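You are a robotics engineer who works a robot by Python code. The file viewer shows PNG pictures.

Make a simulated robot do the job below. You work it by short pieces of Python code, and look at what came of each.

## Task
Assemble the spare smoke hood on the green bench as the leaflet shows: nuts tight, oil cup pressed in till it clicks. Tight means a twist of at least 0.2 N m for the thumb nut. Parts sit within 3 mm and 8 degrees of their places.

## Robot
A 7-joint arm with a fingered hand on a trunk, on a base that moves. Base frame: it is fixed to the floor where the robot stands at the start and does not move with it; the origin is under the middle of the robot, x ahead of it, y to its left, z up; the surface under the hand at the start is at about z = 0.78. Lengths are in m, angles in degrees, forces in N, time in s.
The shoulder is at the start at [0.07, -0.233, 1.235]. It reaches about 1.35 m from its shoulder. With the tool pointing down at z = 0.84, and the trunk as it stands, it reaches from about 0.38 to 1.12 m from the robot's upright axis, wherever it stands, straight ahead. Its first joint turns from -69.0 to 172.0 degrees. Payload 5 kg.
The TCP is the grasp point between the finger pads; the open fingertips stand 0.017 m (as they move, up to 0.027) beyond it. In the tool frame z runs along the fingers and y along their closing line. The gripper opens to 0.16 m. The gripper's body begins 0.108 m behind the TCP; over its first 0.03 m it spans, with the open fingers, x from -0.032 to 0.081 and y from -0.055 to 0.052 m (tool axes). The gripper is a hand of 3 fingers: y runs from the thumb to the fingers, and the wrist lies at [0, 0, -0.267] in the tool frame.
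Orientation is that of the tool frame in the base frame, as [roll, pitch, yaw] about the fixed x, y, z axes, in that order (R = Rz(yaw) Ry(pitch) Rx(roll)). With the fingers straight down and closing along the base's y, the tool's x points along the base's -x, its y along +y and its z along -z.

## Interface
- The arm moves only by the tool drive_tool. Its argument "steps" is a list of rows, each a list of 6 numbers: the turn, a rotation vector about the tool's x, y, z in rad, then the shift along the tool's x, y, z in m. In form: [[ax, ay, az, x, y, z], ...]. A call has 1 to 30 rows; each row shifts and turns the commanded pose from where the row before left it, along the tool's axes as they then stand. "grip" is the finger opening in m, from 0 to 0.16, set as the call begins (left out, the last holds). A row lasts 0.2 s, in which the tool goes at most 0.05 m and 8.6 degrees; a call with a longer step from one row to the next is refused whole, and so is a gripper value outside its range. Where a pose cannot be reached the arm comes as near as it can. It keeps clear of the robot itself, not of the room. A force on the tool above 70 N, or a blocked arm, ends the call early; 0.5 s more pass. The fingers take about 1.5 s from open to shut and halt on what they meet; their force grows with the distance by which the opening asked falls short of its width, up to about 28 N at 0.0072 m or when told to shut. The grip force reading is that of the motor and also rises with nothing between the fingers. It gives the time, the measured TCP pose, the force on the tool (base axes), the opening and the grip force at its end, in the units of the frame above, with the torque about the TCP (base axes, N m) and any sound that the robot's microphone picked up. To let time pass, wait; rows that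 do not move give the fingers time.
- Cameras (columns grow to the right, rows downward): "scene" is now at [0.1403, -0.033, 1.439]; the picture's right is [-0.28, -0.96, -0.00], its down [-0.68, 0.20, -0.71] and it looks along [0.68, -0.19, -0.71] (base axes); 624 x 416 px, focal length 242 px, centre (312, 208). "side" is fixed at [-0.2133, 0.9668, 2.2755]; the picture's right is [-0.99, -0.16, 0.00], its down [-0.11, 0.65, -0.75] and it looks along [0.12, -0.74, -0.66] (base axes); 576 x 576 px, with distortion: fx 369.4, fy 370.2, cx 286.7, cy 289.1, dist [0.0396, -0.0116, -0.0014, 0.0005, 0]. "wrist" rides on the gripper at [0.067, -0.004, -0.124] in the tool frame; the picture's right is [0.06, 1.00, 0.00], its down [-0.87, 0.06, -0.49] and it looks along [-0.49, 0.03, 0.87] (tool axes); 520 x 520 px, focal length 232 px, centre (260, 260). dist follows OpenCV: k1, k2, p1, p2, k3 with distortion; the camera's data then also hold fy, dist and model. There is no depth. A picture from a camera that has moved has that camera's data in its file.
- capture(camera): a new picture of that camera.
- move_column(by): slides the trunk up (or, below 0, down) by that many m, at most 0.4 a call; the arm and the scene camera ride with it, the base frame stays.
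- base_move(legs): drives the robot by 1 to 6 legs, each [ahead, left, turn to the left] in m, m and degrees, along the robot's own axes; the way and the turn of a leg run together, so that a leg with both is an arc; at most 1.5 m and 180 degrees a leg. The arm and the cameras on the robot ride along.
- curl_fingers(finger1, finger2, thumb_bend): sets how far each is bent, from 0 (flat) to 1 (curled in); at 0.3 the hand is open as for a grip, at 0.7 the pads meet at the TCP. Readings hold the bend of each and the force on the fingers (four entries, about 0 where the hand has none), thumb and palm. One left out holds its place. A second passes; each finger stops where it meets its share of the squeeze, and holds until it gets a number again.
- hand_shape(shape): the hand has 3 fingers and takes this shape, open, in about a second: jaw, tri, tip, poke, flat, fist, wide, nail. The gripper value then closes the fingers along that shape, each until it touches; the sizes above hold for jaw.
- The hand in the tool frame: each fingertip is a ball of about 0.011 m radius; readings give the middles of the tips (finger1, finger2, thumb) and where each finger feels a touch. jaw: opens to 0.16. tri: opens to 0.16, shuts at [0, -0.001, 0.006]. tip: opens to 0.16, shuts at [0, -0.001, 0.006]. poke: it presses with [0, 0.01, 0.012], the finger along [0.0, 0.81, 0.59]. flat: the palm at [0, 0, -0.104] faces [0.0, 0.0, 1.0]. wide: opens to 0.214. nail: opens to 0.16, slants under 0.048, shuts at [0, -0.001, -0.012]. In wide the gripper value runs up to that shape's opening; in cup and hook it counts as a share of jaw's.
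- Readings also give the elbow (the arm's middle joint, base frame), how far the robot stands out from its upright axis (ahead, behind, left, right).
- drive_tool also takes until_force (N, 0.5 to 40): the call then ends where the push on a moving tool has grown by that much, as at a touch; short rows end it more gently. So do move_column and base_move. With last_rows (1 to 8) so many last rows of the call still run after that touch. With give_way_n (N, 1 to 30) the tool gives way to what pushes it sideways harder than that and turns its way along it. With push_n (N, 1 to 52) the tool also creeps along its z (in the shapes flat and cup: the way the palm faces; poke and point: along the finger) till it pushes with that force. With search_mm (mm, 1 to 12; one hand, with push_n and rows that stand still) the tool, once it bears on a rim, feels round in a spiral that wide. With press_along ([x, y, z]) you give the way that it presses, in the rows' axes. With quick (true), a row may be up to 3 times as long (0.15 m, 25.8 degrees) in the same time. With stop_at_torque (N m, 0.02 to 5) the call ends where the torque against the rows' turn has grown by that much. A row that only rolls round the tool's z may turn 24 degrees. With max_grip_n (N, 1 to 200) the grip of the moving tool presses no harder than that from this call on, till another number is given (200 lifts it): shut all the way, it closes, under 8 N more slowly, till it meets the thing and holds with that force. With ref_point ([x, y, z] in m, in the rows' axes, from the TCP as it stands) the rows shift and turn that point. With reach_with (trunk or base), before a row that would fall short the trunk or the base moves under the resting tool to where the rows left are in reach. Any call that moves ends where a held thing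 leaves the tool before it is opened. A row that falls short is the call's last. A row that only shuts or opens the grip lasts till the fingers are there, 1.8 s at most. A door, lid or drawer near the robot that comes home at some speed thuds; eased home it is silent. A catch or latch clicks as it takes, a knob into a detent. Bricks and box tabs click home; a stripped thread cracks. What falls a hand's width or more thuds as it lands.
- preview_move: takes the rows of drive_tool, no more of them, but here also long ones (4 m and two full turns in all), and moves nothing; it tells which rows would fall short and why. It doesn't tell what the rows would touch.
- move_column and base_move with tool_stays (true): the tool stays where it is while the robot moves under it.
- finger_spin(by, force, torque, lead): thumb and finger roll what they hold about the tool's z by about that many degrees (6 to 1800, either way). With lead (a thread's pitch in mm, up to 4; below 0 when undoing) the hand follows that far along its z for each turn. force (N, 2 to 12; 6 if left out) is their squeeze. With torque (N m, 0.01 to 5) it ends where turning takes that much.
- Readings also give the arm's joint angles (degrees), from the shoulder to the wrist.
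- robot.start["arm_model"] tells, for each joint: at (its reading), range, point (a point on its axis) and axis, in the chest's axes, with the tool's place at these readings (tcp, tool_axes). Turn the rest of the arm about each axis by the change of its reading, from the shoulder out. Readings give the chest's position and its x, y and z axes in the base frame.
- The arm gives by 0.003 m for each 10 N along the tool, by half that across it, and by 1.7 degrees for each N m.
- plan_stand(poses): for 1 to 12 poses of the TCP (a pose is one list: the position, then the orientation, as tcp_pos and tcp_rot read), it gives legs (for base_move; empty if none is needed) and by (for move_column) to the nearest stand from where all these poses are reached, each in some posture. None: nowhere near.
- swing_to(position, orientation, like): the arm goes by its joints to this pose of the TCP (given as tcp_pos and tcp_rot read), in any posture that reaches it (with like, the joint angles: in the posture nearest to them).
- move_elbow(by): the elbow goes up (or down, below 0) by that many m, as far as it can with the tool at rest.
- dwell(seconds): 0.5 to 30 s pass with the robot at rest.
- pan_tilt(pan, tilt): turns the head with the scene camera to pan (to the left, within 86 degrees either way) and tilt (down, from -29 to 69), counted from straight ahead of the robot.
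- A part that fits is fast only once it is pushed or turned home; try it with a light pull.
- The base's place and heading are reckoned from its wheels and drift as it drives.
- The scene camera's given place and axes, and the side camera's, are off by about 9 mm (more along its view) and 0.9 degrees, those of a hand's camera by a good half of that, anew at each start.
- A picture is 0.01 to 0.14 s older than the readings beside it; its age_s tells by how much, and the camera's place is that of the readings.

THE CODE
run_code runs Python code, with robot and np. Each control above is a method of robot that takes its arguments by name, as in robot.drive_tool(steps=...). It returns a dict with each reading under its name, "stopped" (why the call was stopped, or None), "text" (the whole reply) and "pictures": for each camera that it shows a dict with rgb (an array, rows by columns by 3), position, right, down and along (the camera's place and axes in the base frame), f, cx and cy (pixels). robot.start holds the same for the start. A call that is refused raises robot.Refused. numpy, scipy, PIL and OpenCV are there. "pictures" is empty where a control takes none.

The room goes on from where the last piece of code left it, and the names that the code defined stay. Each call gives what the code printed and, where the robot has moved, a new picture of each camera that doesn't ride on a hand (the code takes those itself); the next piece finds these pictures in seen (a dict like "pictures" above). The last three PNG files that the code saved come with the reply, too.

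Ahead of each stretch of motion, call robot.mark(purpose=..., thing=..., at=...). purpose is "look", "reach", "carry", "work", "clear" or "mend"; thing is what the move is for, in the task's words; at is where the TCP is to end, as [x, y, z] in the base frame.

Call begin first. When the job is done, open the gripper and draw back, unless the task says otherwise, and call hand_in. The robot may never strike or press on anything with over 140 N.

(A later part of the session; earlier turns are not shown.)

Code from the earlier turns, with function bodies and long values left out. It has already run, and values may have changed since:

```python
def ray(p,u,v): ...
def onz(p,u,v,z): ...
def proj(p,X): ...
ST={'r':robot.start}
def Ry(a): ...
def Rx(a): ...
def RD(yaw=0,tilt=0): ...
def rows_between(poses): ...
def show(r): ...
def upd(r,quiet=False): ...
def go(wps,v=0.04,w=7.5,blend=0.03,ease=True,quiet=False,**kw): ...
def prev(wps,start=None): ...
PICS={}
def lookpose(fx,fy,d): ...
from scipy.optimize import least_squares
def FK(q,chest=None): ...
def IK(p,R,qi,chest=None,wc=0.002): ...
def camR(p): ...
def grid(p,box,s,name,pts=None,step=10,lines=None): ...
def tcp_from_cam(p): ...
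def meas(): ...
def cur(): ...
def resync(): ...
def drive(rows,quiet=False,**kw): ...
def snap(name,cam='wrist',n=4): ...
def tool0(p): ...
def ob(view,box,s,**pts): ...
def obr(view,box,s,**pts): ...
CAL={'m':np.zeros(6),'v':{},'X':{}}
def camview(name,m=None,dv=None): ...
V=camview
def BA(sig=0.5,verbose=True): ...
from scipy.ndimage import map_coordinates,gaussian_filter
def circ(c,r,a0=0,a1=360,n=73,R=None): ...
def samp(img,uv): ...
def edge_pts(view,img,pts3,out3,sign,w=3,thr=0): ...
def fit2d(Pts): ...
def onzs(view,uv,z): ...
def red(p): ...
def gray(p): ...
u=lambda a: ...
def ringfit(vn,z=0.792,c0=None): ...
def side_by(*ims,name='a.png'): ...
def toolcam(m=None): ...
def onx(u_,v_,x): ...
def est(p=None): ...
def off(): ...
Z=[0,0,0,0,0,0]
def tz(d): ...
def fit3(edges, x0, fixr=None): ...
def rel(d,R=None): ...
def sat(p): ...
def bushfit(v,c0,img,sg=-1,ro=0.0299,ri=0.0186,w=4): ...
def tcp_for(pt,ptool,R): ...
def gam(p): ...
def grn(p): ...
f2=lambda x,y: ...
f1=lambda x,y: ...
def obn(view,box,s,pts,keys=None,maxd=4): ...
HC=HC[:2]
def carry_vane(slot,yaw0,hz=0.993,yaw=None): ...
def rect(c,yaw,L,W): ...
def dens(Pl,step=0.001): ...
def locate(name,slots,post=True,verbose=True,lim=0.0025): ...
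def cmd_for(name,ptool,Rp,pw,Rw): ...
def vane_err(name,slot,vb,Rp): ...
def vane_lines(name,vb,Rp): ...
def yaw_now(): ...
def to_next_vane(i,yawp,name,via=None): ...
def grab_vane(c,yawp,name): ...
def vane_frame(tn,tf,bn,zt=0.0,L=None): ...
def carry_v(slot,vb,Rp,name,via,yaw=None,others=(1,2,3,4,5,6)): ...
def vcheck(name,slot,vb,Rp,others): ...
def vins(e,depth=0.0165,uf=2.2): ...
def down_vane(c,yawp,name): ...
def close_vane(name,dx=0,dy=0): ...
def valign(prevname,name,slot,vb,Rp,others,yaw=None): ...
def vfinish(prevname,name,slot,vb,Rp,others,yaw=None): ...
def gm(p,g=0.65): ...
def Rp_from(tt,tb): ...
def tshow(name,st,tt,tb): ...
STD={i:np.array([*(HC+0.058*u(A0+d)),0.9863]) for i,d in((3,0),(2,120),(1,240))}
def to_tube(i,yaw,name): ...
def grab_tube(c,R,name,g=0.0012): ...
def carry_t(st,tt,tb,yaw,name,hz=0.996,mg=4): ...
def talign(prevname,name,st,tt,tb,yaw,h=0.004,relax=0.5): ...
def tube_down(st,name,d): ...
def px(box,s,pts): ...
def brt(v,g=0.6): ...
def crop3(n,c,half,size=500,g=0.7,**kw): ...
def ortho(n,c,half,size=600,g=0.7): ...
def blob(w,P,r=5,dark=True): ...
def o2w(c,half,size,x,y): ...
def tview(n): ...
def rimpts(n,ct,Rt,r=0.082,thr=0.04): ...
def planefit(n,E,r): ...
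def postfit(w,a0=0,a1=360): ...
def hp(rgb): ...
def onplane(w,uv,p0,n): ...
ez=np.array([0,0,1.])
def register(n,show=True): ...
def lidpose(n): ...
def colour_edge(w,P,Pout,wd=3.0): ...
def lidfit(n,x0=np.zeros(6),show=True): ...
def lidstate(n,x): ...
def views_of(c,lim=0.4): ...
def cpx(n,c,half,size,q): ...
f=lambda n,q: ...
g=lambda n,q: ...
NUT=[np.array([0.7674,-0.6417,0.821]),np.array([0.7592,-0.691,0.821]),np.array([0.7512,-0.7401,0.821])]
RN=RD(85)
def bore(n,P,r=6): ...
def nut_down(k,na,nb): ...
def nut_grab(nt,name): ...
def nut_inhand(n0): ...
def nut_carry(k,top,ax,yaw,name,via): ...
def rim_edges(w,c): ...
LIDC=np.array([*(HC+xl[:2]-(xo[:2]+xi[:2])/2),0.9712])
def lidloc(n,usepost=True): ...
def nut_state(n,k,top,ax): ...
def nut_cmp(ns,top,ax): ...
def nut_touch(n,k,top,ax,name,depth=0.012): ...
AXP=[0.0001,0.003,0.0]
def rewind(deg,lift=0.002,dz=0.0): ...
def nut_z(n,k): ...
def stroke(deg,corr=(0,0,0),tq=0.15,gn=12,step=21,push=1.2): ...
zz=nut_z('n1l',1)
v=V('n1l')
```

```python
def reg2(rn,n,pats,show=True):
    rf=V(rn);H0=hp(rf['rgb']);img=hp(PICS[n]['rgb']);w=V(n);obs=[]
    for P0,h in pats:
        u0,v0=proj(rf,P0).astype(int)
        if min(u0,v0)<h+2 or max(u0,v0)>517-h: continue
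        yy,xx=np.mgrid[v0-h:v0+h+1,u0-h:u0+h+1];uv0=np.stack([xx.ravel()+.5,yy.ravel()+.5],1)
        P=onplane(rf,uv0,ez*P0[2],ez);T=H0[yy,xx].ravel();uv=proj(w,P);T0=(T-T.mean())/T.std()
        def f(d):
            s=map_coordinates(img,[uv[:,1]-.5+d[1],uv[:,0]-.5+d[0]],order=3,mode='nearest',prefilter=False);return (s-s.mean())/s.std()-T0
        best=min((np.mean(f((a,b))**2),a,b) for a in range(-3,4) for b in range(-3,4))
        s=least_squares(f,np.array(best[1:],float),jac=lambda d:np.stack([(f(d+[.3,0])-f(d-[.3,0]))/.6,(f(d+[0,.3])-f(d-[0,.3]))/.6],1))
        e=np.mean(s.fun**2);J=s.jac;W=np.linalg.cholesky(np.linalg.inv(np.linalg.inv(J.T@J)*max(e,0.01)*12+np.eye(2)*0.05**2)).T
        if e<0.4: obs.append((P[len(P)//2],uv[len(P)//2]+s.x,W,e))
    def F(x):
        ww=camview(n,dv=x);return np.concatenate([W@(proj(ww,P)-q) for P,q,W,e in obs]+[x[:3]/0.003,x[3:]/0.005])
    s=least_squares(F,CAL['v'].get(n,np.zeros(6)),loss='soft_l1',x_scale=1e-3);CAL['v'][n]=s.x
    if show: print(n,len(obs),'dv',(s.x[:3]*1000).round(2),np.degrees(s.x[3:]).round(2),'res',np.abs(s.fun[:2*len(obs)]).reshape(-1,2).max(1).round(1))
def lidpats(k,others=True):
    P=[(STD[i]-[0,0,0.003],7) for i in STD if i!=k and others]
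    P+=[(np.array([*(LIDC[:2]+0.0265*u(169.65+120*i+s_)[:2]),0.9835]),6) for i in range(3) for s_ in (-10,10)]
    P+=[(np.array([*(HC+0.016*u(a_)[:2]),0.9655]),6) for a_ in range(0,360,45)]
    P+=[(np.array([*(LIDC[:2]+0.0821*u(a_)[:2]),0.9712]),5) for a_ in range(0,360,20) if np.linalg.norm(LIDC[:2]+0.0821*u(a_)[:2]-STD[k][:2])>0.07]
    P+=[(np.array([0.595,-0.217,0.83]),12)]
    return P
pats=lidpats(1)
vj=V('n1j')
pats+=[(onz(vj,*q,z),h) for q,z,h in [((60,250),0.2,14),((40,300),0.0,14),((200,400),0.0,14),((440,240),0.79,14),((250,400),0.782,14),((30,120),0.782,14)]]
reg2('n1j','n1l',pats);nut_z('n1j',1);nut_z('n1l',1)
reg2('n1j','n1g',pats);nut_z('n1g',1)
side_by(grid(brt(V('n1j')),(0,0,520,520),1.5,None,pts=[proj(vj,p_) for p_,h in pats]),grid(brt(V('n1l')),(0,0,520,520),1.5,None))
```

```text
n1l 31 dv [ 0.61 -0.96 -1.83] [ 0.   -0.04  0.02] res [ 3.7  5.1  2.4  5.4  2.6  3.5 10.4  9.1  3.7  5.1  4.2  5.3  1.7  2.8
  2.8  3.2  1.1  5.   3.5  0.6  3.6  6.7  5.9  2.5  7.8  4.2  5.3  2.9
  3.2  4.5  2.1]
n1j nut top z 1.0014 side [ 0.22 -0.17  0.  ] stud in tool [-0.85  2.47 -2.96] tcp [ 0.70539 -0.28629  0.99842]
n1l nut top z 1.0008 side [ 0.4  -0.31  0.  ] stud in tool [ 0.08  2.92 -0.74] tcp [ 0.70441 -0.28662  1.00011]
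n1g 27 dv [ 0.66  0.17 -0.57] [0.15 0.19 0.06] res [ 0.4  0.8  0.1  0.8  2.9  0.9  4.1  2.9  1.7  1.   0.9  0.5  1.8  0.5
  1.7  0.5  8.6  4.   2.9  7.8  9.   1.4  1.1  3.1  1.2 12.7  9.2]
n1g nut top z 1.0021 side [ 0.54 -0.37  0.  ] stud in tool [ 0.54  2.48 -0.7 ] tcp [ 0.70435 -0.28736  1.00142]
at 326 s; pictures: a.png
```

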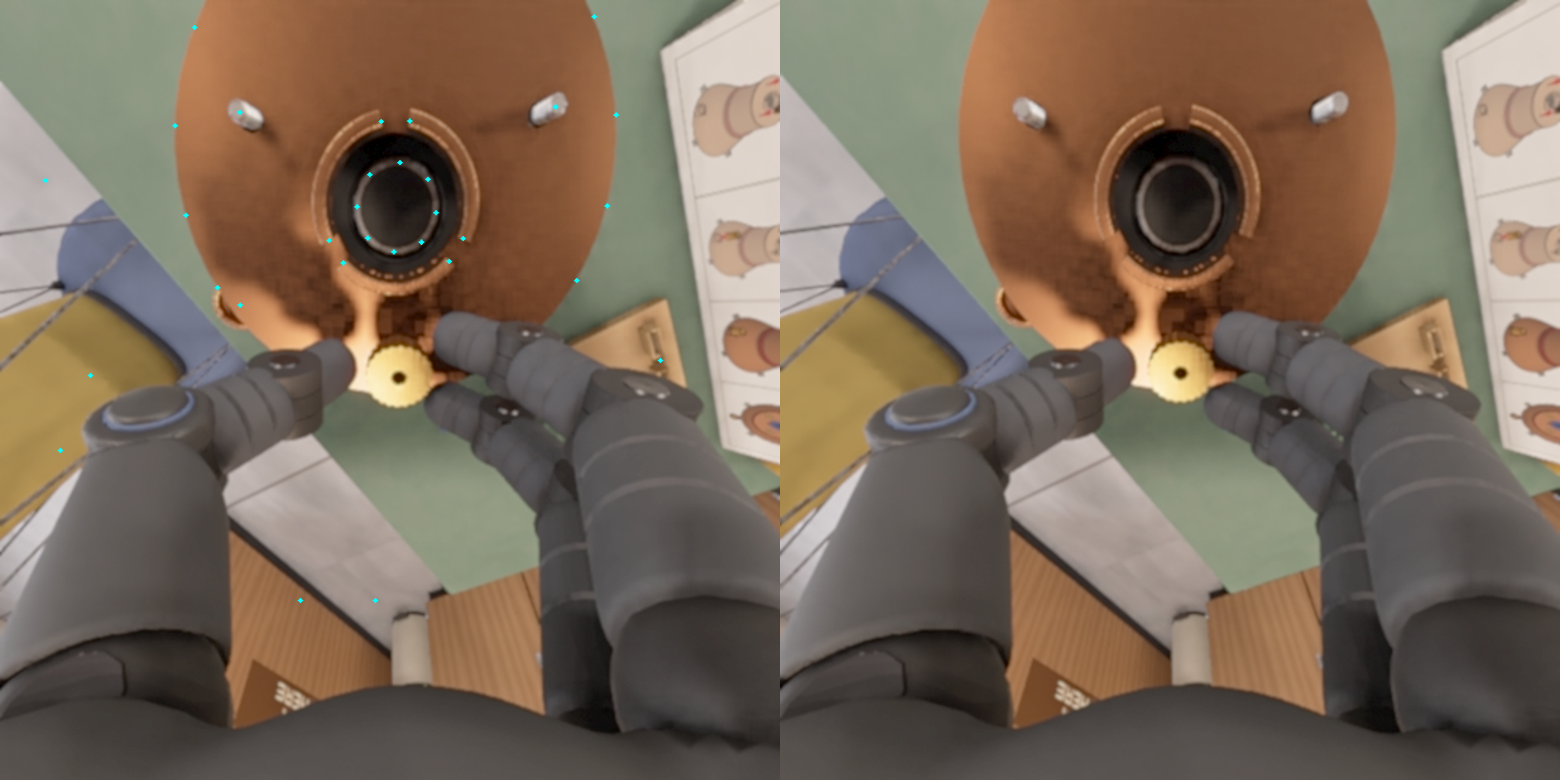

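```python
fix=[(STD[i]-[0,0,0.001],5) for i in (2,3)]+[(np.array([*(HC+0.016*u(a_)[:2]),0.9655]),5) for a_ in range(0,360,45)]+pats[-6:]
for n in ['n1l','n1g']: reg2('n1j',n,fix);nut_z(n,1)
def stroke(deg,corr=(0,0,0),tq=0.15,gn=12,step=22,push=None):
    r=drive([[0,0,0,*corr],Z,Z],grip=0.008,max_grip_n=gn,quiet=True);print('grip',r['grip_width'],r['finger_force'],r.get('touch'),r['wrist_force'],r['wrist_torque'],r['tcp_pos'])
    n=int(np.ceil((deg-22)/step));a=[10]+[(deg-22)/n]*n+[12]
    kw={'push_n':push} if push else {}
    return drive([[0,0,np.radians(x),0,0,0] for x in a],ref_point=AXP,stop_at_torque=tq,**kw)
r=stroke(305,(0,0,-0.0012))
snap('n1m',n=6);lidloc('n1m');zz=nut_z('n1m',1);v=V('n1m')
grid(brt(v,0.7),(200,180,340,320),7,'a.png',lines=[proj(v,circ([*STD[1][:2],zz],0.013))]);
```

```text
n1l 16 dv [ 0.64 -0.71 -1.62] [ 0.03 -0.03  0.06] res [1.3 1.  3.  1.5 2.9 0.6 1.2 0.7 1.2 1.  3.8 4.5 3.2 1.8 4.3 5.9]
n1l nut top z 1.0006 side [ 0.3  -0.23  0.  ] stud in tool [-0.12  3.08 -0.3 ] tcp [ 0.70444 -0.28636  1.00032]
n1g 14 dv [ 0.61  0.08 -0.7 ] [0.24 0.21 0.04] res [ 1.6  2.1  3.4  1.4  0.9  0.9  0.2  0.9  0.7  2.3  2.3  2.2 15.  10. ]
n1g nut top z 1.0022 side [ 0.54 -0.38  0.  ] stud in tool [ 0.64  2.45 -0.91] tcp [ 0.7043  -0.28745  1.0013 ]
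grip 0.0126 10.6 [[0.0093, 0.0126, 0.0074], [-0.0094, 0.0103, 0.0066], [0.0016, -0.0088, 0.0052]] [1.4, -2.3, 0.2] [-0.03, 0.01, 0.02] [0.7046, -0.2869, 1.0031]
t 330.7 stop None pos [0.7026, -0.2914, 1.0014] rot [-179.9, 0.1, 99.7] F [3.7, 2.6, -0.3] T [0.02, -0.03, 0.01] w 0.013 ff 11.9 J [126.8, 46.7, -120.7, 126.5, -73.8, 17.9, 155.8]
    touch : [[0.0087, 0.0122, 0.0066], [-0.0107, 0.0104, 0.0067], [-0.0003, -0.0091, 0.0042]]
    joints allow a turn about the tool's z of : [10.0, -330.0]
lidloc n1m [ 0.83  0.29 -1.43] 87 0.66
n1m nut top z 1.0015 side [0.77 0.25 0.  ] stud in tool [ 0.67  3.34 -1.22] tcp [ 0.70337 -0.28984  1.00032]
at 331 s; pictures: scene, side, a.png
```

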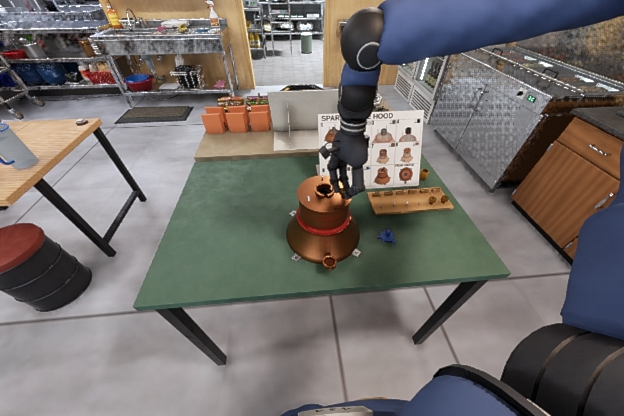

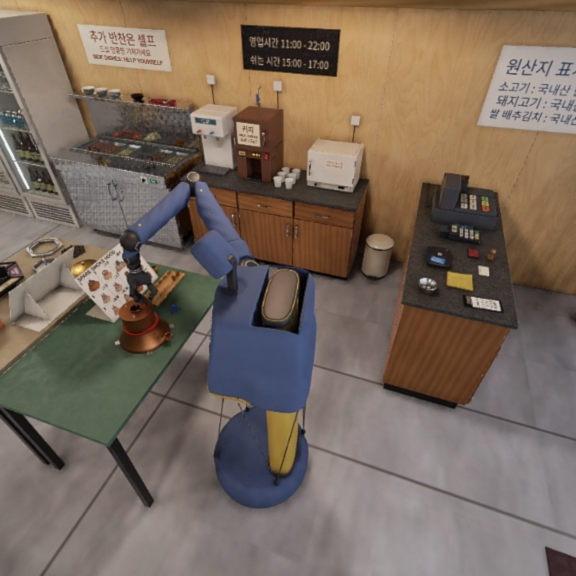

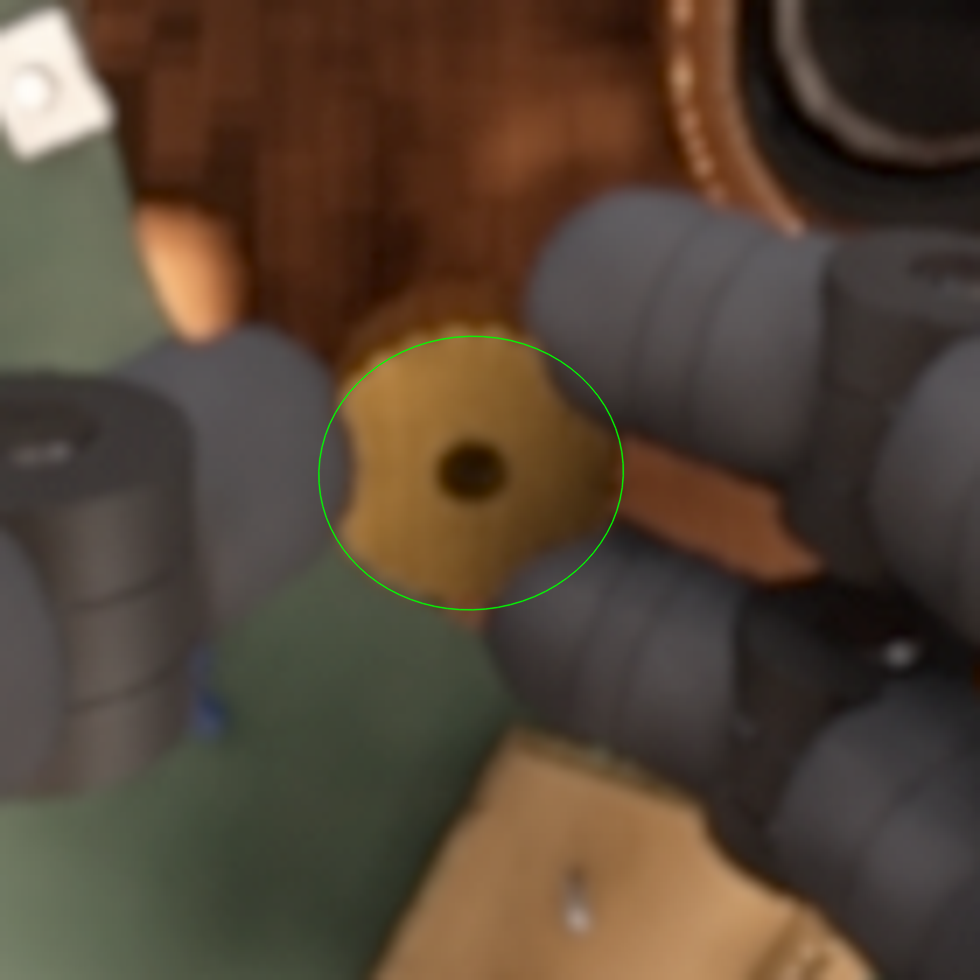

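```python
def cycle(k,name,deg=305,rw=305,zt=None,**kw):
    r=rewind(rw,lift=0.002,dz=0.0)
    snap(name,n=4);lidloc(name);zz=nut_z(name,k);t,R=V(name)['tool']
    if zt is None: zt=zz
    s=(np.array([*STD[k][:2],zt])-t)@R
    corr=np.clip([s[0]-0.0001,s[1]-0.003,s[2]+0.0005],-0.003,0.003)*np.array([0.7,0.7,1]);print('corr',corr*1000)
    r=stroke(deg,[float(x) for x in corr],**kw);return r
r=cycle(1,'n1n')
reg2('n1j','n1n',fix);nut_z('n1n',1)
```

```text
t 335.9 stop None pos [0.7026, -0.2855, 1.0022] rot [-180.0, 0.3, 45.0] F [0.2, 0.1, 0.4] T [0.0, -0.01, -0.01] w 0.0279 ff 0.1 J [133.6, 42.9, -130.4, 126.8, -65.8, 19.6, -148.3]
    joints allow a turn about the tool's z of : [320.0, -20.0]
lidloc n1n [ 0.9  -0.66 -1.16] 100 0.53
n1n nut top z 0.9992 side [ 0.81 -0.59  0.  ] stud in tool [0.43 3.47 2.21] tcp [ 0.7038  -0.28645  1.00141]
corr [0.2305  0.32997 2.71139]
grip 0.0159 8.2 [[0.0082, 0.0132, 0.0062], [-0.0099, 0.0108, 0.0063], [0.0019, -0.0093, 0.0047]] [-0.1, 0.1, 0.3] [0.0, 0.01, 0.04] [0.7037, -0.2867, 0.9986]
t 340.6 stop None pos [0.7025, -0.2886, 0.9995] rot [-179.5, -0.1, 99.9] F [-1.6, 1.0, -0.1] T [0.03, -0.02, 0.04] w 0.014 ff 8.5 J [126.9, 46.6, -121.5, 126.4, -73.1, 17.9, 155.5]
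    touch : [[0.0091, 0.0129, 0.0068], [-0.0106, 0.0102, 0.0046], [0.0007, -0.0083, 0.0053]]
    joints allow a turn about the tool's z of : [10.0, -330.0]
n1n 16 dv [ 0.97 -0.44 -1.55] [0.1  0.03 0.08] res [ 1.3  2.6  3.6  1.8  3.1  2.   1.6  0.4  3.2  0.5  4.8  1.3  3.2  1.9
 14.4  3.8]
n1n nut top z 0.9983 side [ 0.75 -0.55  0.  ] stud in tool [0.22 3.59 2.68] tcp [ 0.70387 -0.28623  1.00102]
at 341 s; pictures: scene, side
```

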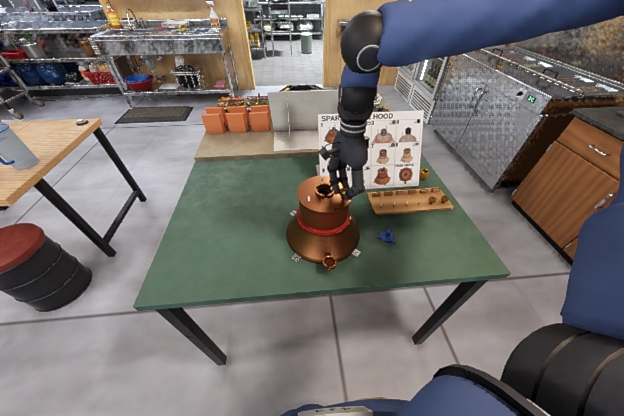

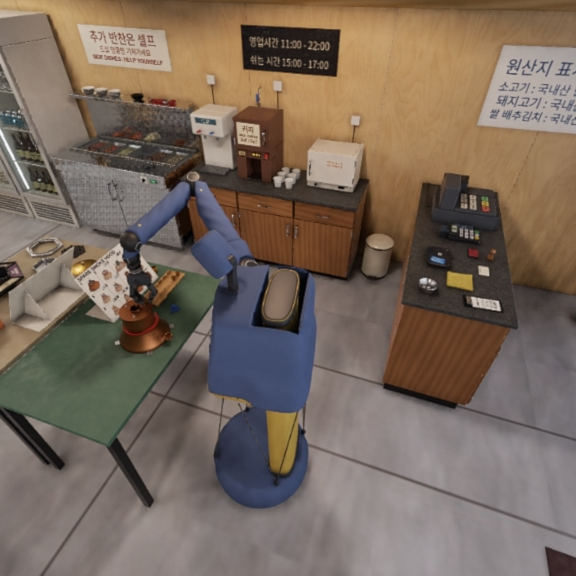

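```python
print(ST['r']['fingertips'],ST['r']['finger forces'],ST['r']['bend'])
snap('n1o',n=6);lidloc('n1o');nut_z('n1o',1)
side_by(*[grid(brt(V(n),0.6),(205,170,325,300),6.4,None,lines=[proj(V(n),circ([*STD[1][:2],0.9995],0.013)),proj(V(n),circ([*LIDC[:2],0.9835],0.029))]) for n in ['n1n','n1o']])
s=snap('s_n1','scene',n=8);grid(brt(s,0.6),(315,170,370,215),20,'b.png');
```

```text
[[0.0145, 0.0172, 0.0063], [-0.0155, 0.0166, 0.0051], [-0.0005, -0.0183, 0.0055]] [7.4, 5.0, 0.0, 0.0, 10.3, 0.1] [0.66, 0.67, 0.67]
lidloc n1o [ 0.68 -1.43 -1.22] 79 0.61
n1o nut top z 1.0009 side [0.72 0.23 0.  ] stud in tool [ 0.35  3.67 -3.18] tcp [ 0.70297 -0.28959  0.99772]
at 341 s; pictures: a.png, b.png
```

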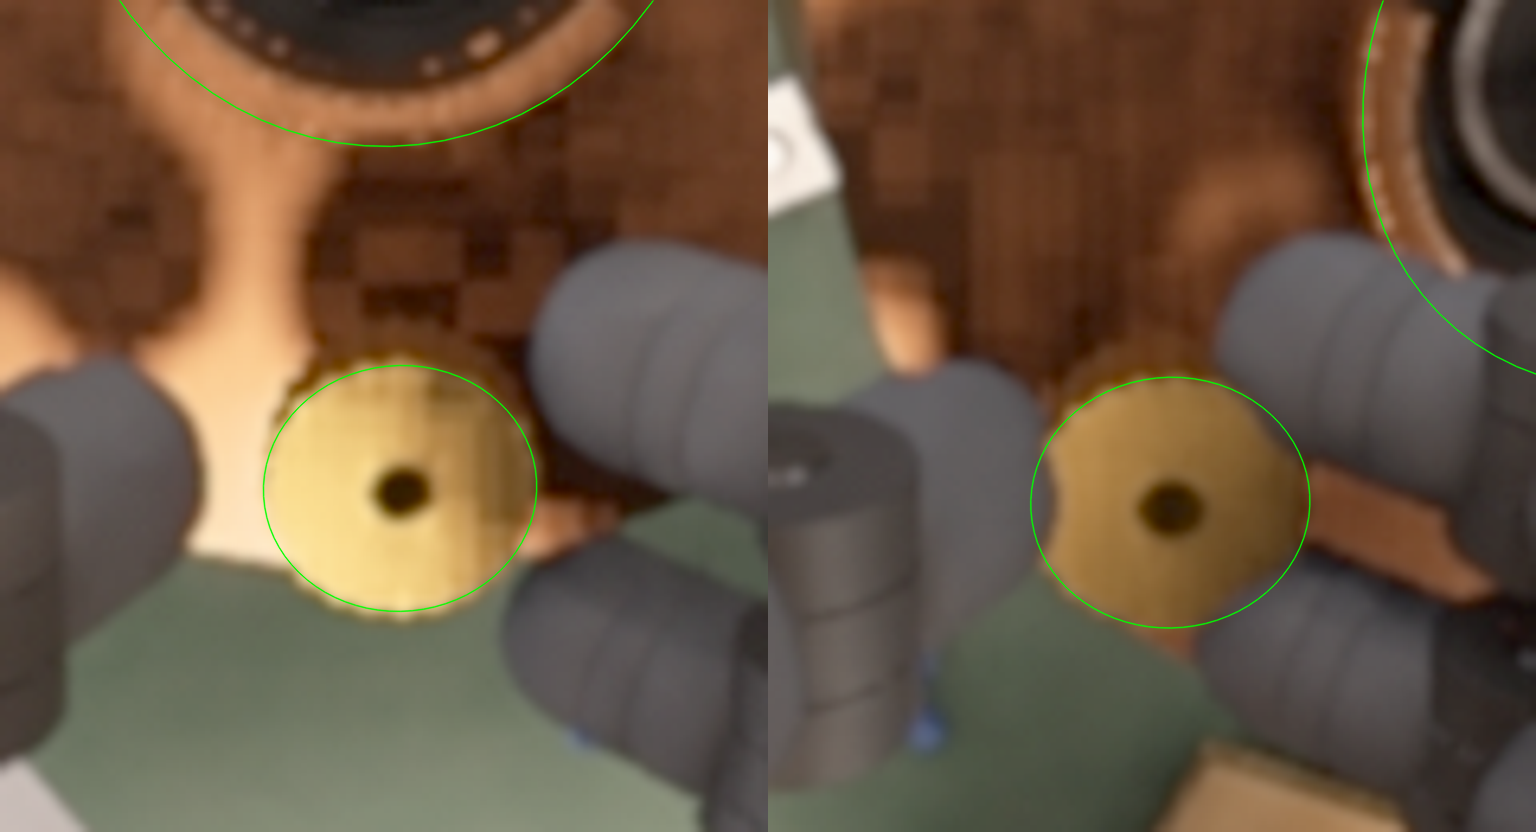

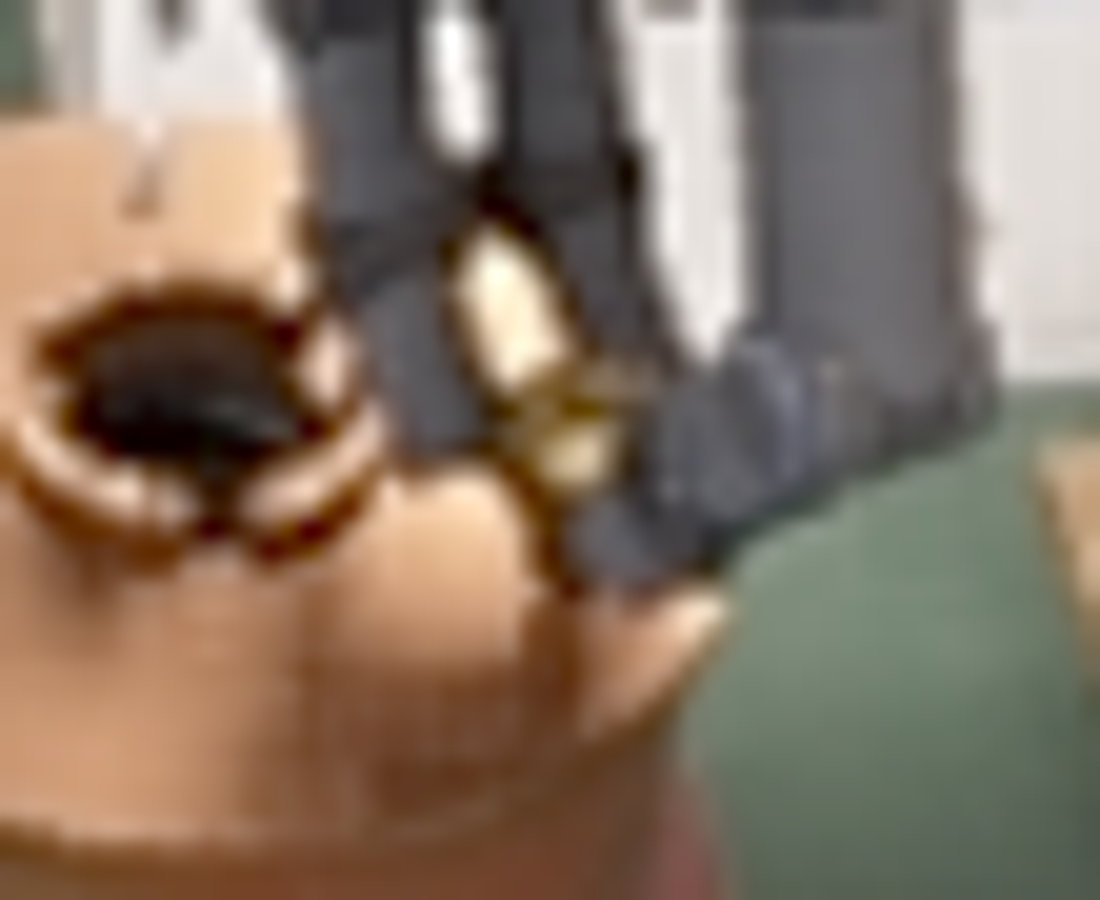

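```python
r=drive([tz(-0.002),Z,Z,Z])
print(r['fingertips'],r.get('touch'))
snap('n1p',n=6);lidloc('n1p');nut_z('n1p',1)
side_by(*[grid(brt(V(n),0.6),(205,170,325,300),6.4,None,lines=[proj(V(n),circ([*STD[1][:2],0.9995],0.013)),proj(V(n),circ([*LIDC[:2],0.9835],0.029))]) for n in ['n1o','n1p']])
```

```text
t 341.8 stop None pos [0.7026, -0.2885, 0.9998] rot [-179.6, 0.1, 100.1] F [-0.3, 0.5, -3.2] T [-0.03, -0.01, 0.03] w 0.0143 ff 11.8 J [126.9, 46.4, -121.4, 126.4, -73.2, 17.9, 155.6]
    mean force : [-1.02, 0.97, -2.4]
    touch : [[0.0083, 0.0138, 0.0054], [-0.0103, 0.0092, 0.0067], [0.0013, -0.0094, 0.0044]]
    joints allow a turn about the tool's z of : [10.0, -330.0]
   meas-cmd mm [ 0.1  0.1 -1.7] [-0.18 -0.13  0.2 ]
[[0.0152, 0.0164, 0.0064], [-0.0152, 0.0166, 0.0052], [-0.0005, -0.0183, 0.0055]] [[0.0083, 0.0138, 0.0054], [-0.0103, 0.0092, 0.0067], [0.0013, -0.0094, 0.0044]]
lidloc n1p [ 0.19 -0.75 -1.46] 83 0.47
n1p nut top z 1.0004 side [0.72 0.23 0.  ] stud in tool [ 0.27  3.55 -2.45] tcp [ 0.70309 -0.28951  0.99799]
at 342 s; pictures: scene, side, a.png
```

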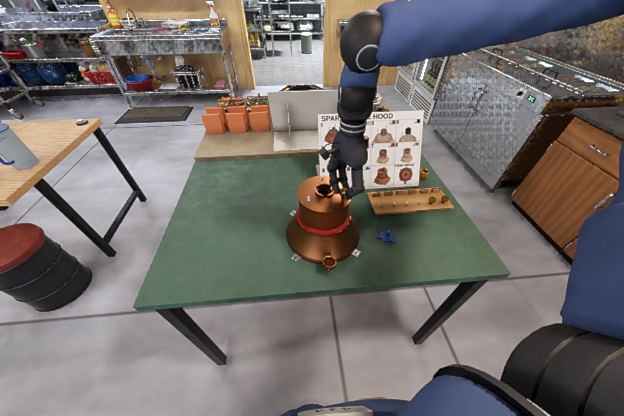

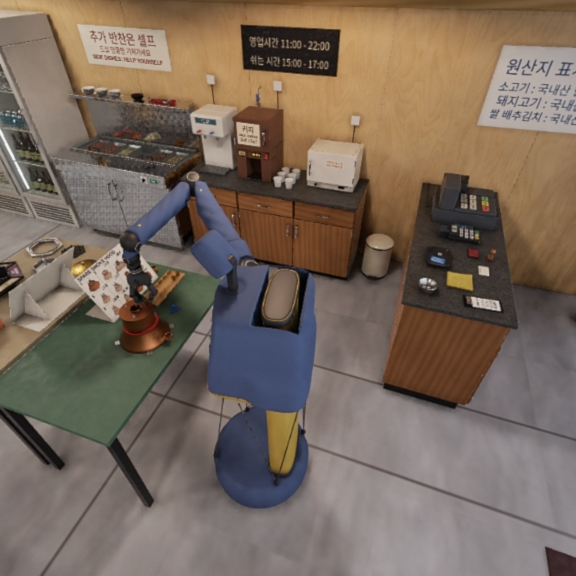

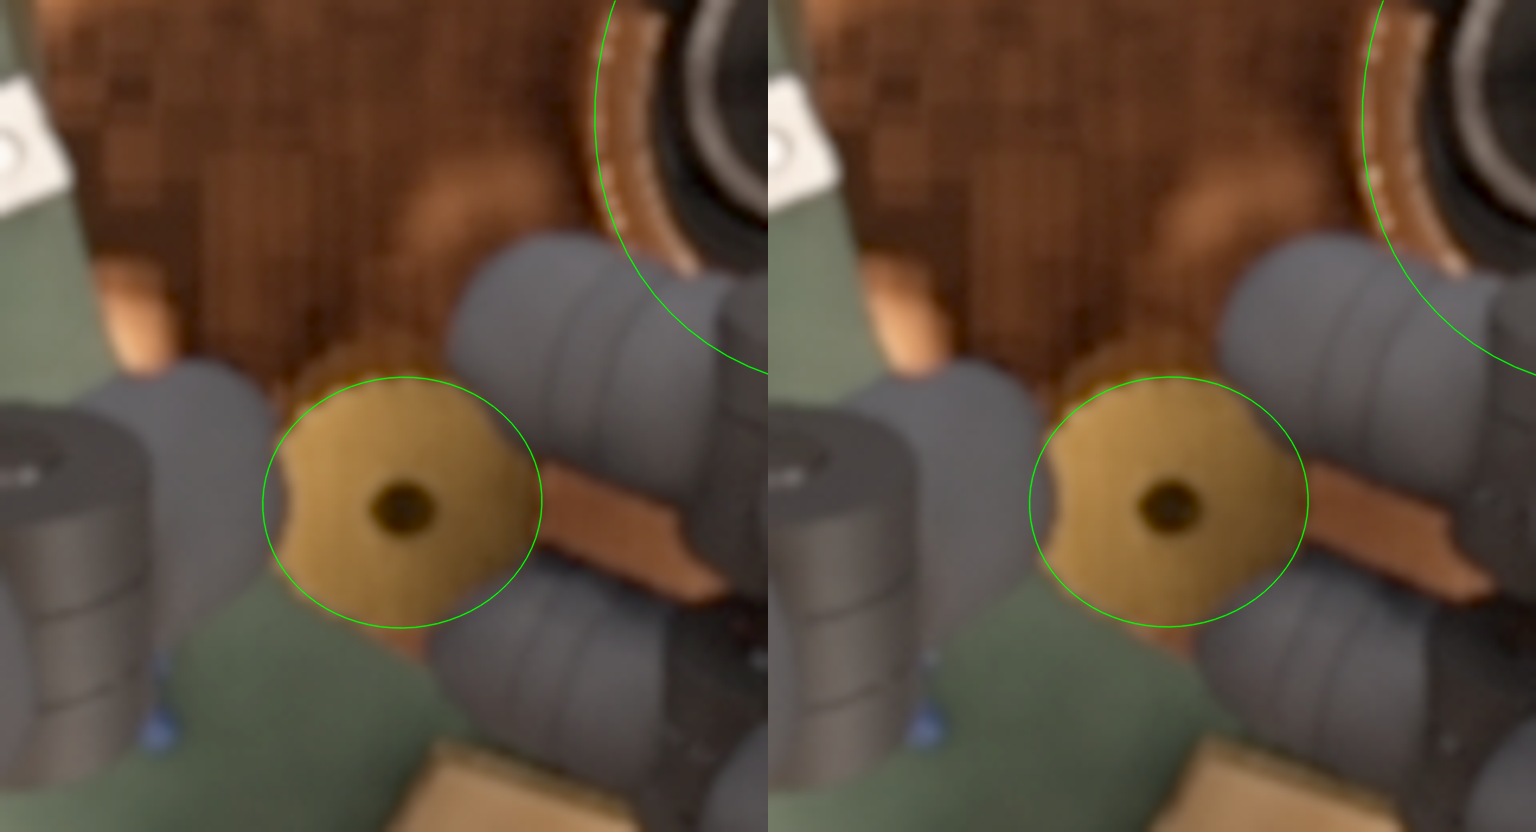

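```python
r=cycle(1,'n1q',zt=0.9993,gn=14)
print(r['text'][-300:] if r['stopped'] else '')
```

```text
t 346.6 stop None pos [0.7033, -0.2858, 1.0019] rot [180.0, 0.4, 45.1] F [0.3, -0.1, 0.6] T [-0.03, 0.0, 0.01] w 0.0274 ff 0.1 J [134.5, 42.2, -131.9, 126.7, -64.6, 19.9, -148.4]
    joints allow a turn about the tool's z of : [320.0, -20.0]
lidloc n1q [ 0.83 -0.96 -1.19] 101 0.57
n1q nut top z 0.999 side [ 0.51 -0.39  0.  ] stud in tool [0.42 2.2  1.8 ] tcp [ 0.7047  -0.28735  1.00076]
corr [ 0.2258  -0.55782  1.96018]
grip 0.0159 9.9 [[0.009, 0.0127, 0.0065], [-0.0089, 0.0119, 0.0058], [0.0014, -0.0097, 0.0047]] [-0.4, -1.7, 0.1] [-0.06, 0.02, 0.0] [0.7034, -0.2869, 1.0007]
t 351.5 stop stopped in row 15: the torque grew by the amount asked; the commanded pose is now the measured one pos [0.7021, -0.2883, 0.9996] rot [-179.7, 0.0, 100.5] F [-1.5, 2.3, 0.3] T [-0.01, 0.03, 0.25] w 0.015 ff 14.1 J [126.6, 46.6, -121.0, 126.4, -73.4, 17.8, 155.1]
    touch : [[0.0084, 0.0116, 0.005], [-0.0107, 0.0109, 0.0072], [0.0006, -0.0088, 0.0048]]
    joints allow a turn about the tool's z of : [10.0, -330.0]
    stopped in row 15 : the torque grew by the amount asked; the commanded pose is now the measured one
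, -0.1]
stands out: [0.685, 0.28, 0.28, 0.719]
chest position: [0.0944, -0.0359, 1.2365]
chest axes: [[1.0, -0.0016, -0.0037], [0.0016, 1.0, 0.004], [0.0037, -0.004, 1.0]]
head pan, tilt: [-16.0, 44.9]
stopped in row 15: the torque grew by the amount asked; the commanded pose is now the measured one
at 351 s; pictures: scene, side
```

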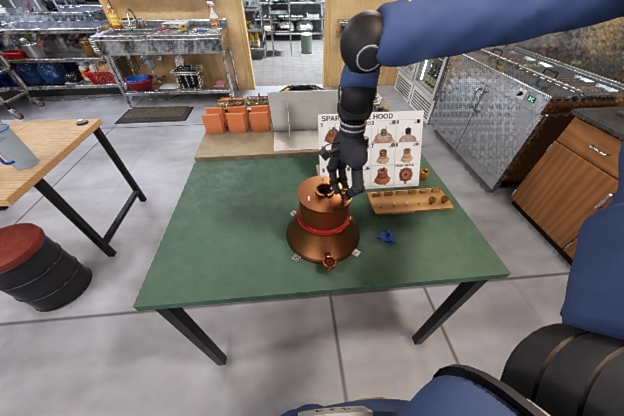

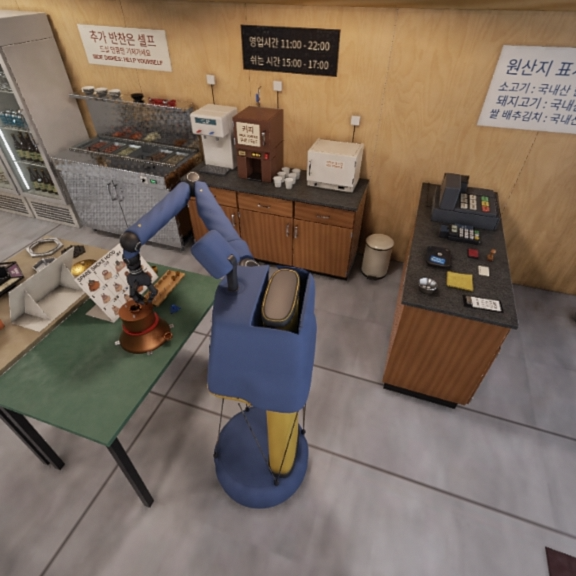

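```python
def nut_torque(r):
    p_,R=meas();F=np.array(r['wrist_force']);T=np.array(r['wrist_torque']);a=R@np.array(AXP)
    return float((T-np.cross(a,F))[2])
r=drive([[0,0,np.radians(1.5),0,0,0]]*6,ref_point=AXP,stop_at_torque=0.06,grip=0.0,max_grip_n=20)
print(nut_torque(r),r['finger forces'],[k for k in r if 'sound' in k or 'hear' in k])
print(r['text'][-200:])
c=robot.capture(camera='wrist');print({k:v for k,v in c.items() if k not in('pictures',)})
```

```text
t 353.0 stop None pos [0.702, -0.2883, 0.9991] rot [-179.6, 0.1, 91.5] F [-0.7, 1.0, 0.0] T [-0.02, -0.06, 0.27] w 0.0142 ff 20.4 J [126.0, 46.7, -120.2, 126.3, -74.0, 17.8, 163.9]
    touch : [[0.0089, 0.0104, 0.0057], [-0.0107, 0.0112, 0.0071], [0.0017, -0.0092, 0.0036]]
    joints allow a turn about the tool's z of : [0.0, -330.0]
0.26687879726276026 [12.1, 10.4, 0.0, 0.0, 18.2, 0.1] []
-0.1]
stands out: [0.682, 0.28, 0.28, 0.72]
chest position: [0.0944, -0.0362, 1.2365]
chest axes: [[1.0, -0.0017, -0.0037], [0.0018, 1.0, 0.0043], [0.0036, -0.0043, 1.0]]
head pan, tilt: [-16.0, 44.9]
{'stopped': None, 'text': 'taken', 'taken': ''}
at 353 s; pictures: scene, side
```

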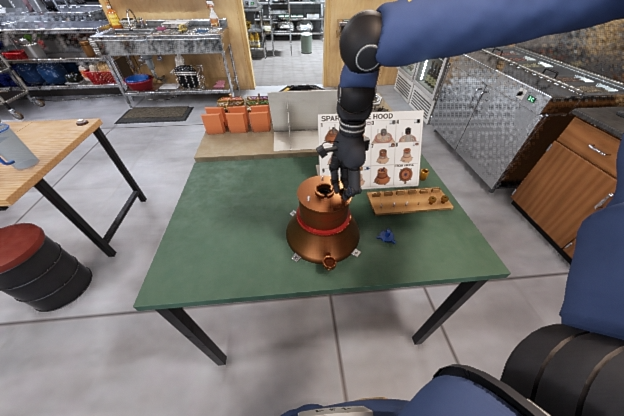

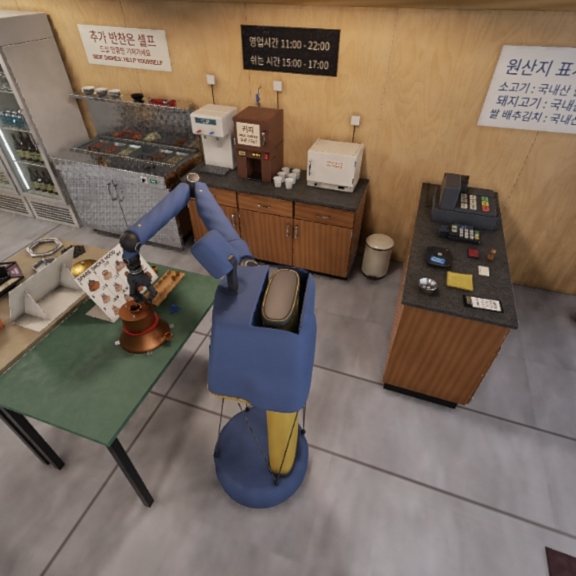

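```python
ts=[]
for i in range(2):
    r=upd(robot.dwell(seconds=0.5));ts.append(nut_torque(r))
print(ts);print(r['text'][:500])
```

```text
t 353.5 stop None pos [0.7021, -0.2883, 0.999] rot [-179.5, 0.1, 91.5] F [-1.1, 0.0, 2.1] T [0.02, -0.03, 0.28] w 0.0143 ff 19.7 J [126.0, 46.7, -120.2, 126.3, -74.0, 17.8, 163.9]
    mean force : [-1.49, 0.33, 1.01]
    touch : [[0.0087, 0.0107, 0.0048], [-0.0107, 0.0108, 0.0061], [0.0012, -0.0089, 0.0037]]
t 354.0 stop None pos [0.7021, -0.2883, 0.999] rot [-179.5, 0.1, 91.5] F [-1.4, 1.0, 0.8] T [-0.02, -0.05, 0.25] w 0.0143 ff 20.3 J [126.0, 46.7, -120.2, 126.3, -74.0, 17.8, 163.9]
    mean force : [-1.38, 0.28, 1.25]
    touch : [[0.0089, 0.0108, 0.0048], [-0.011, 0.0104, 0.0058], [0.0008, -0.0085, 0.0043]]
[0.27980370746554173, 0.2467539318494654]
time_s: 354.0
tcp_pos: [0.7021, -0.2883, 0.999]
tcp_rot: [-179.5, 0.1, 91.5]
wrist_force: [-1.4, 1.0, 0.8]
mean force: [-1.38, 0.28, 1.25]
wrist_torque: [-0.02, -0.05, 0.25]
grip_width: 0.0143
finger_force: 20.3
shape: tip
bend: [0.68, 0.67, 0.66]
finger forces: [11.4, 11.5, 0.1, 0.0, 18.9, 0.0]
fingertips: [[0.0149, 0.015, 0.0056], [-0.0148, 0.0168, 0.006], [-0.0002, -0.0181, 0.0042]]
touch: [[0.0089, 0.0108, 0.0048], [-0.011, 0.0104, 0.0058], [0.0008, -0.0085, 0.0043]]
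joint angles: [126.0, 46
at 354 s; pictures: scene, side
```

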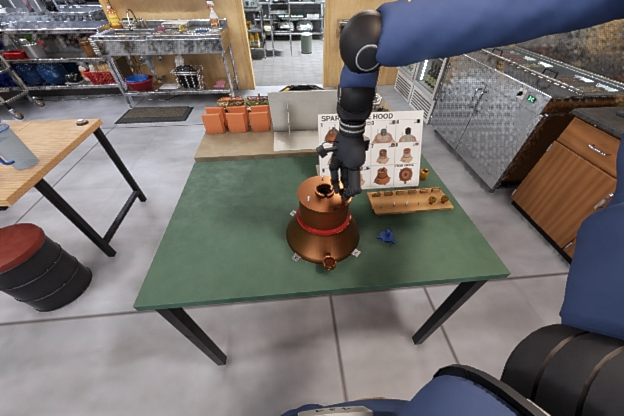

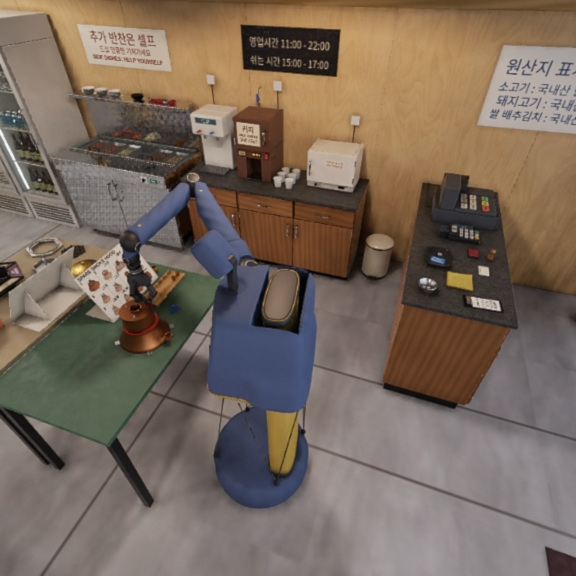

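```python
def to_nut(j,y0,name,via):
    robot.mark(purpose='clear',thing='thumb nut',at=[*cur()[0][:2],1.04])
    drive([Z],grip=0.032,quiet=True)
    N=NUT[j];c=cur()[0]
    robot.mark(purpose='reach',thing='thumb nut',at=[N[0],N[1],0.823])
    yy=lambda f_:RD(y0+(85-y0)*f_)
    wps=[(c+[0,0,0.035],yy(0.02))]+[(p_,yy(f_)) for p_,f_ in via]+[((N[0]+0.002,N[1]+0.005,0.885),yy(0.98)),((N[0]+0.002,N[1],0.853),RN)]
    go(wps,v=0.042,w=8.3,blend=0.025,grip=0.042)
    p=snap(name);v=V(name);print(v['tool'][0],p['tips'])
    grid(brt(v,0.8),(160,130,360,330),5,'a.png',lines=[proj(v,circ(n_,0.013)) for n_ in NUT]);
to_nut(1,-88.5,'n2a',[((0.715,-0.40,1.035),0.33),((0.745,-0.60,0.96),0.72)])
```

```text
t 360.8 stop None pos [0.7619, -0.6906, 0.8533] rot [-179.8, -0.1, -95.4] F [0.0, -0.2, 0.3] T [0.02, -0.03, 0.02] w 0.0425 ff 0.0 J [121.7, 70.4, -134.5, 96.8, -74.5, 7.9, -61.2]
    joints allow a turn about the tool's z of : [230.0, -110.0]
   meas-cmd mm [0.7 0.4 0.3] [-0.12 -0.19 -0.4 ]
[ 0.76184 -0.69139  0.8534 ] [[ 0.0153  0.0315  0.0061]
 [-0.0151  0.031   0.0063]
 [-0.0002 -0.033   0.0049]]
at 361 s; pictures: scene, side, a.png
```

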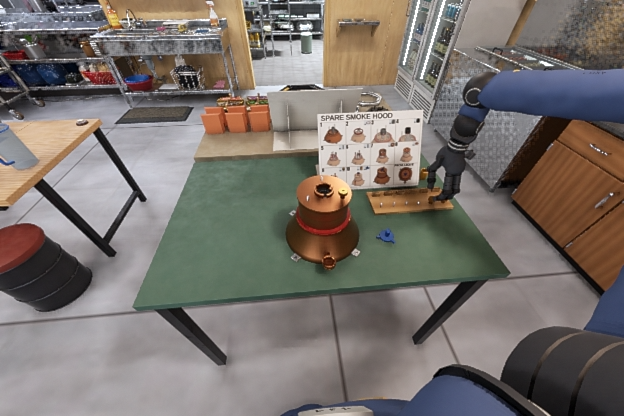

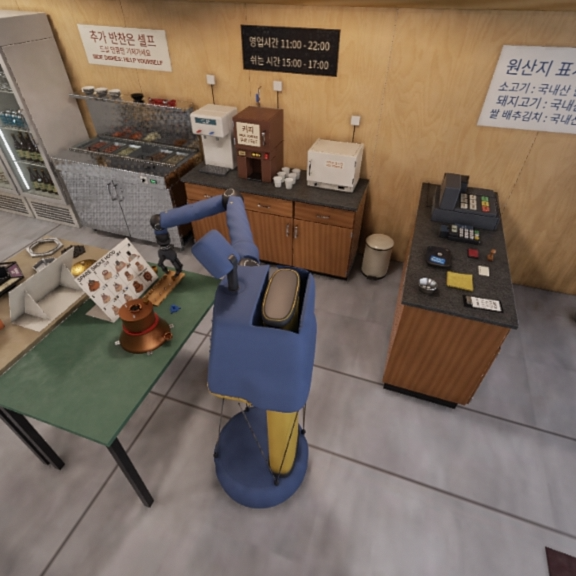

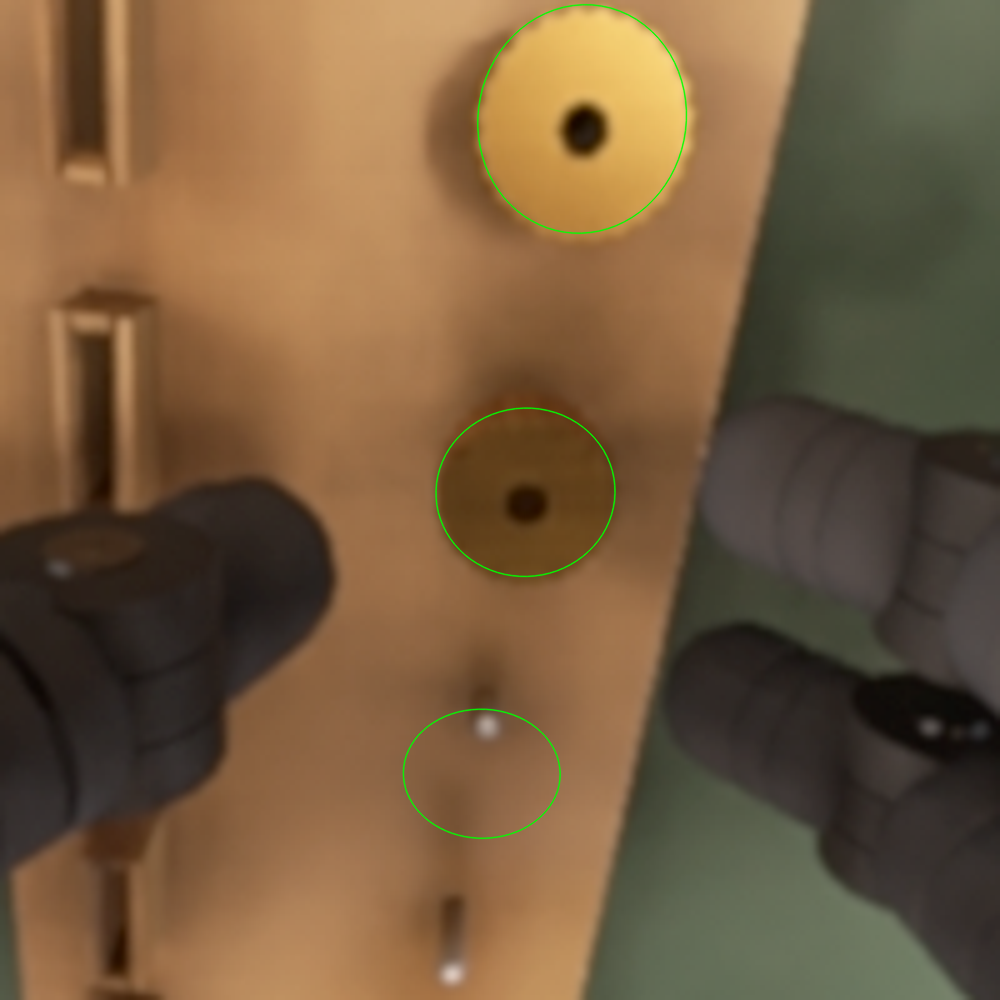

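```python
nt=nut_down(1,'n2a','n2b')
CARRY_AT=[*STD[3][:2],1.002]
if abs(nt[0])<0.003 and abs(nt[1]-0.0025)<0.003: nut_grab(nt,'n2c')
```

```text
nut [ 0.75901 -0.68952  0.821  ]
t 362.1 stop None pos [0.7598, -0.6904, 0.8221] rot [-179.8, -0.1, -95.4] F [-0.5, -0.1, 0.0] T [-0.03, 0.01, 0.01] w 0.0333 ff 0.0 J [115.4, 71.3, -129.8, 96.3, -73.4, 5.6, -61.5]
    joints allow a turn about the tool's z of : [230.0, -110.0]
   meas-cmd mm [-0.8 -0.9 -0.2] [-0.12 -0.19 -0.4 ]
tcp [ 0.76055 -0.69057  0.82231] nut in tool [-0.71  1.64  1.31] [[ 0.0153  0.0272  0.0056]
 [-0.015   0.0272  0.006 ]
 [-0.0002 -0.0275  0.005 ]]
t 363.2 stop None pos [0.7622, -0.691, 0.8224] rot [-179.7, -0.1, -95.5] F [0.5, 0.1, 0.2] T [-0.02, 0.01, 0.01] w 0.0183 ff 10.8 J [115.3, 71.2, -129.8, 96.3, -73.4, 5.6, -61.4]
    mean force : [0.03, -0.14, 0.48]
    touch : [[0.0082, 0.0125, 0.0054], [-0.0099, 0.0107, 0.0054], [0.0023, -0.0092, 0.0055]]
    joints allow a turn about the tool's z of : [230.0, -110.0]
   meas-cmd mm [ 0.7 -2.   0.2] [-0.13 -0.29 -0.5 ]
[[0.0144, 0.0174, 0.0051], [-0.0143, 0.0187, 0.0058], [0.0, -0.0176, 0.0038]] [3.1, 4.2, 0.0, 0.1, 6.8, 0.0] [[0.0082, 0.0125, 0.0054], [-0.0099, 0.0107, 0.0054], [0.0023, -0.0092, 0.0055]]
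t 364.5 stop None pos [0.762, -0.6898, 0.8566] rot [-179.7, 0.0, -95.5] F [0.4, 1.1, -1.3] T [0.0, -0.03, 0.01] w 0.017 ff 10.3 J [117.6, 71.6, -128.2, 96.8, -77.0, 6.4, -61.5]
    touch : [[0.008, 0.0131, 0.0046], [-0.0104, 0.0101, 0.0057], [0.0017, -0.0084, 0.005]]
    joints allow a turn about the tool's z of : [230.0, -110.0]
   meas-cmd mm [ 0.5 -0.8  0.4] [-0.03 -0.3  -0.5 ]
[[0.0144, 0.0174, 0.0051], [-0.0143, 0.0187, 0.0058], [0.0, -0.0176, 0.0038]] [2.9, 4.5, 0.1, 0.1, 6.6, 0.0] [[0.008, 0.0131, 0.0046], [-0.0104, 0.0101, 0.0057], [0.0017, -0.0084, 0.005]]
at 365 s; pictures: scene, side, a.png
```

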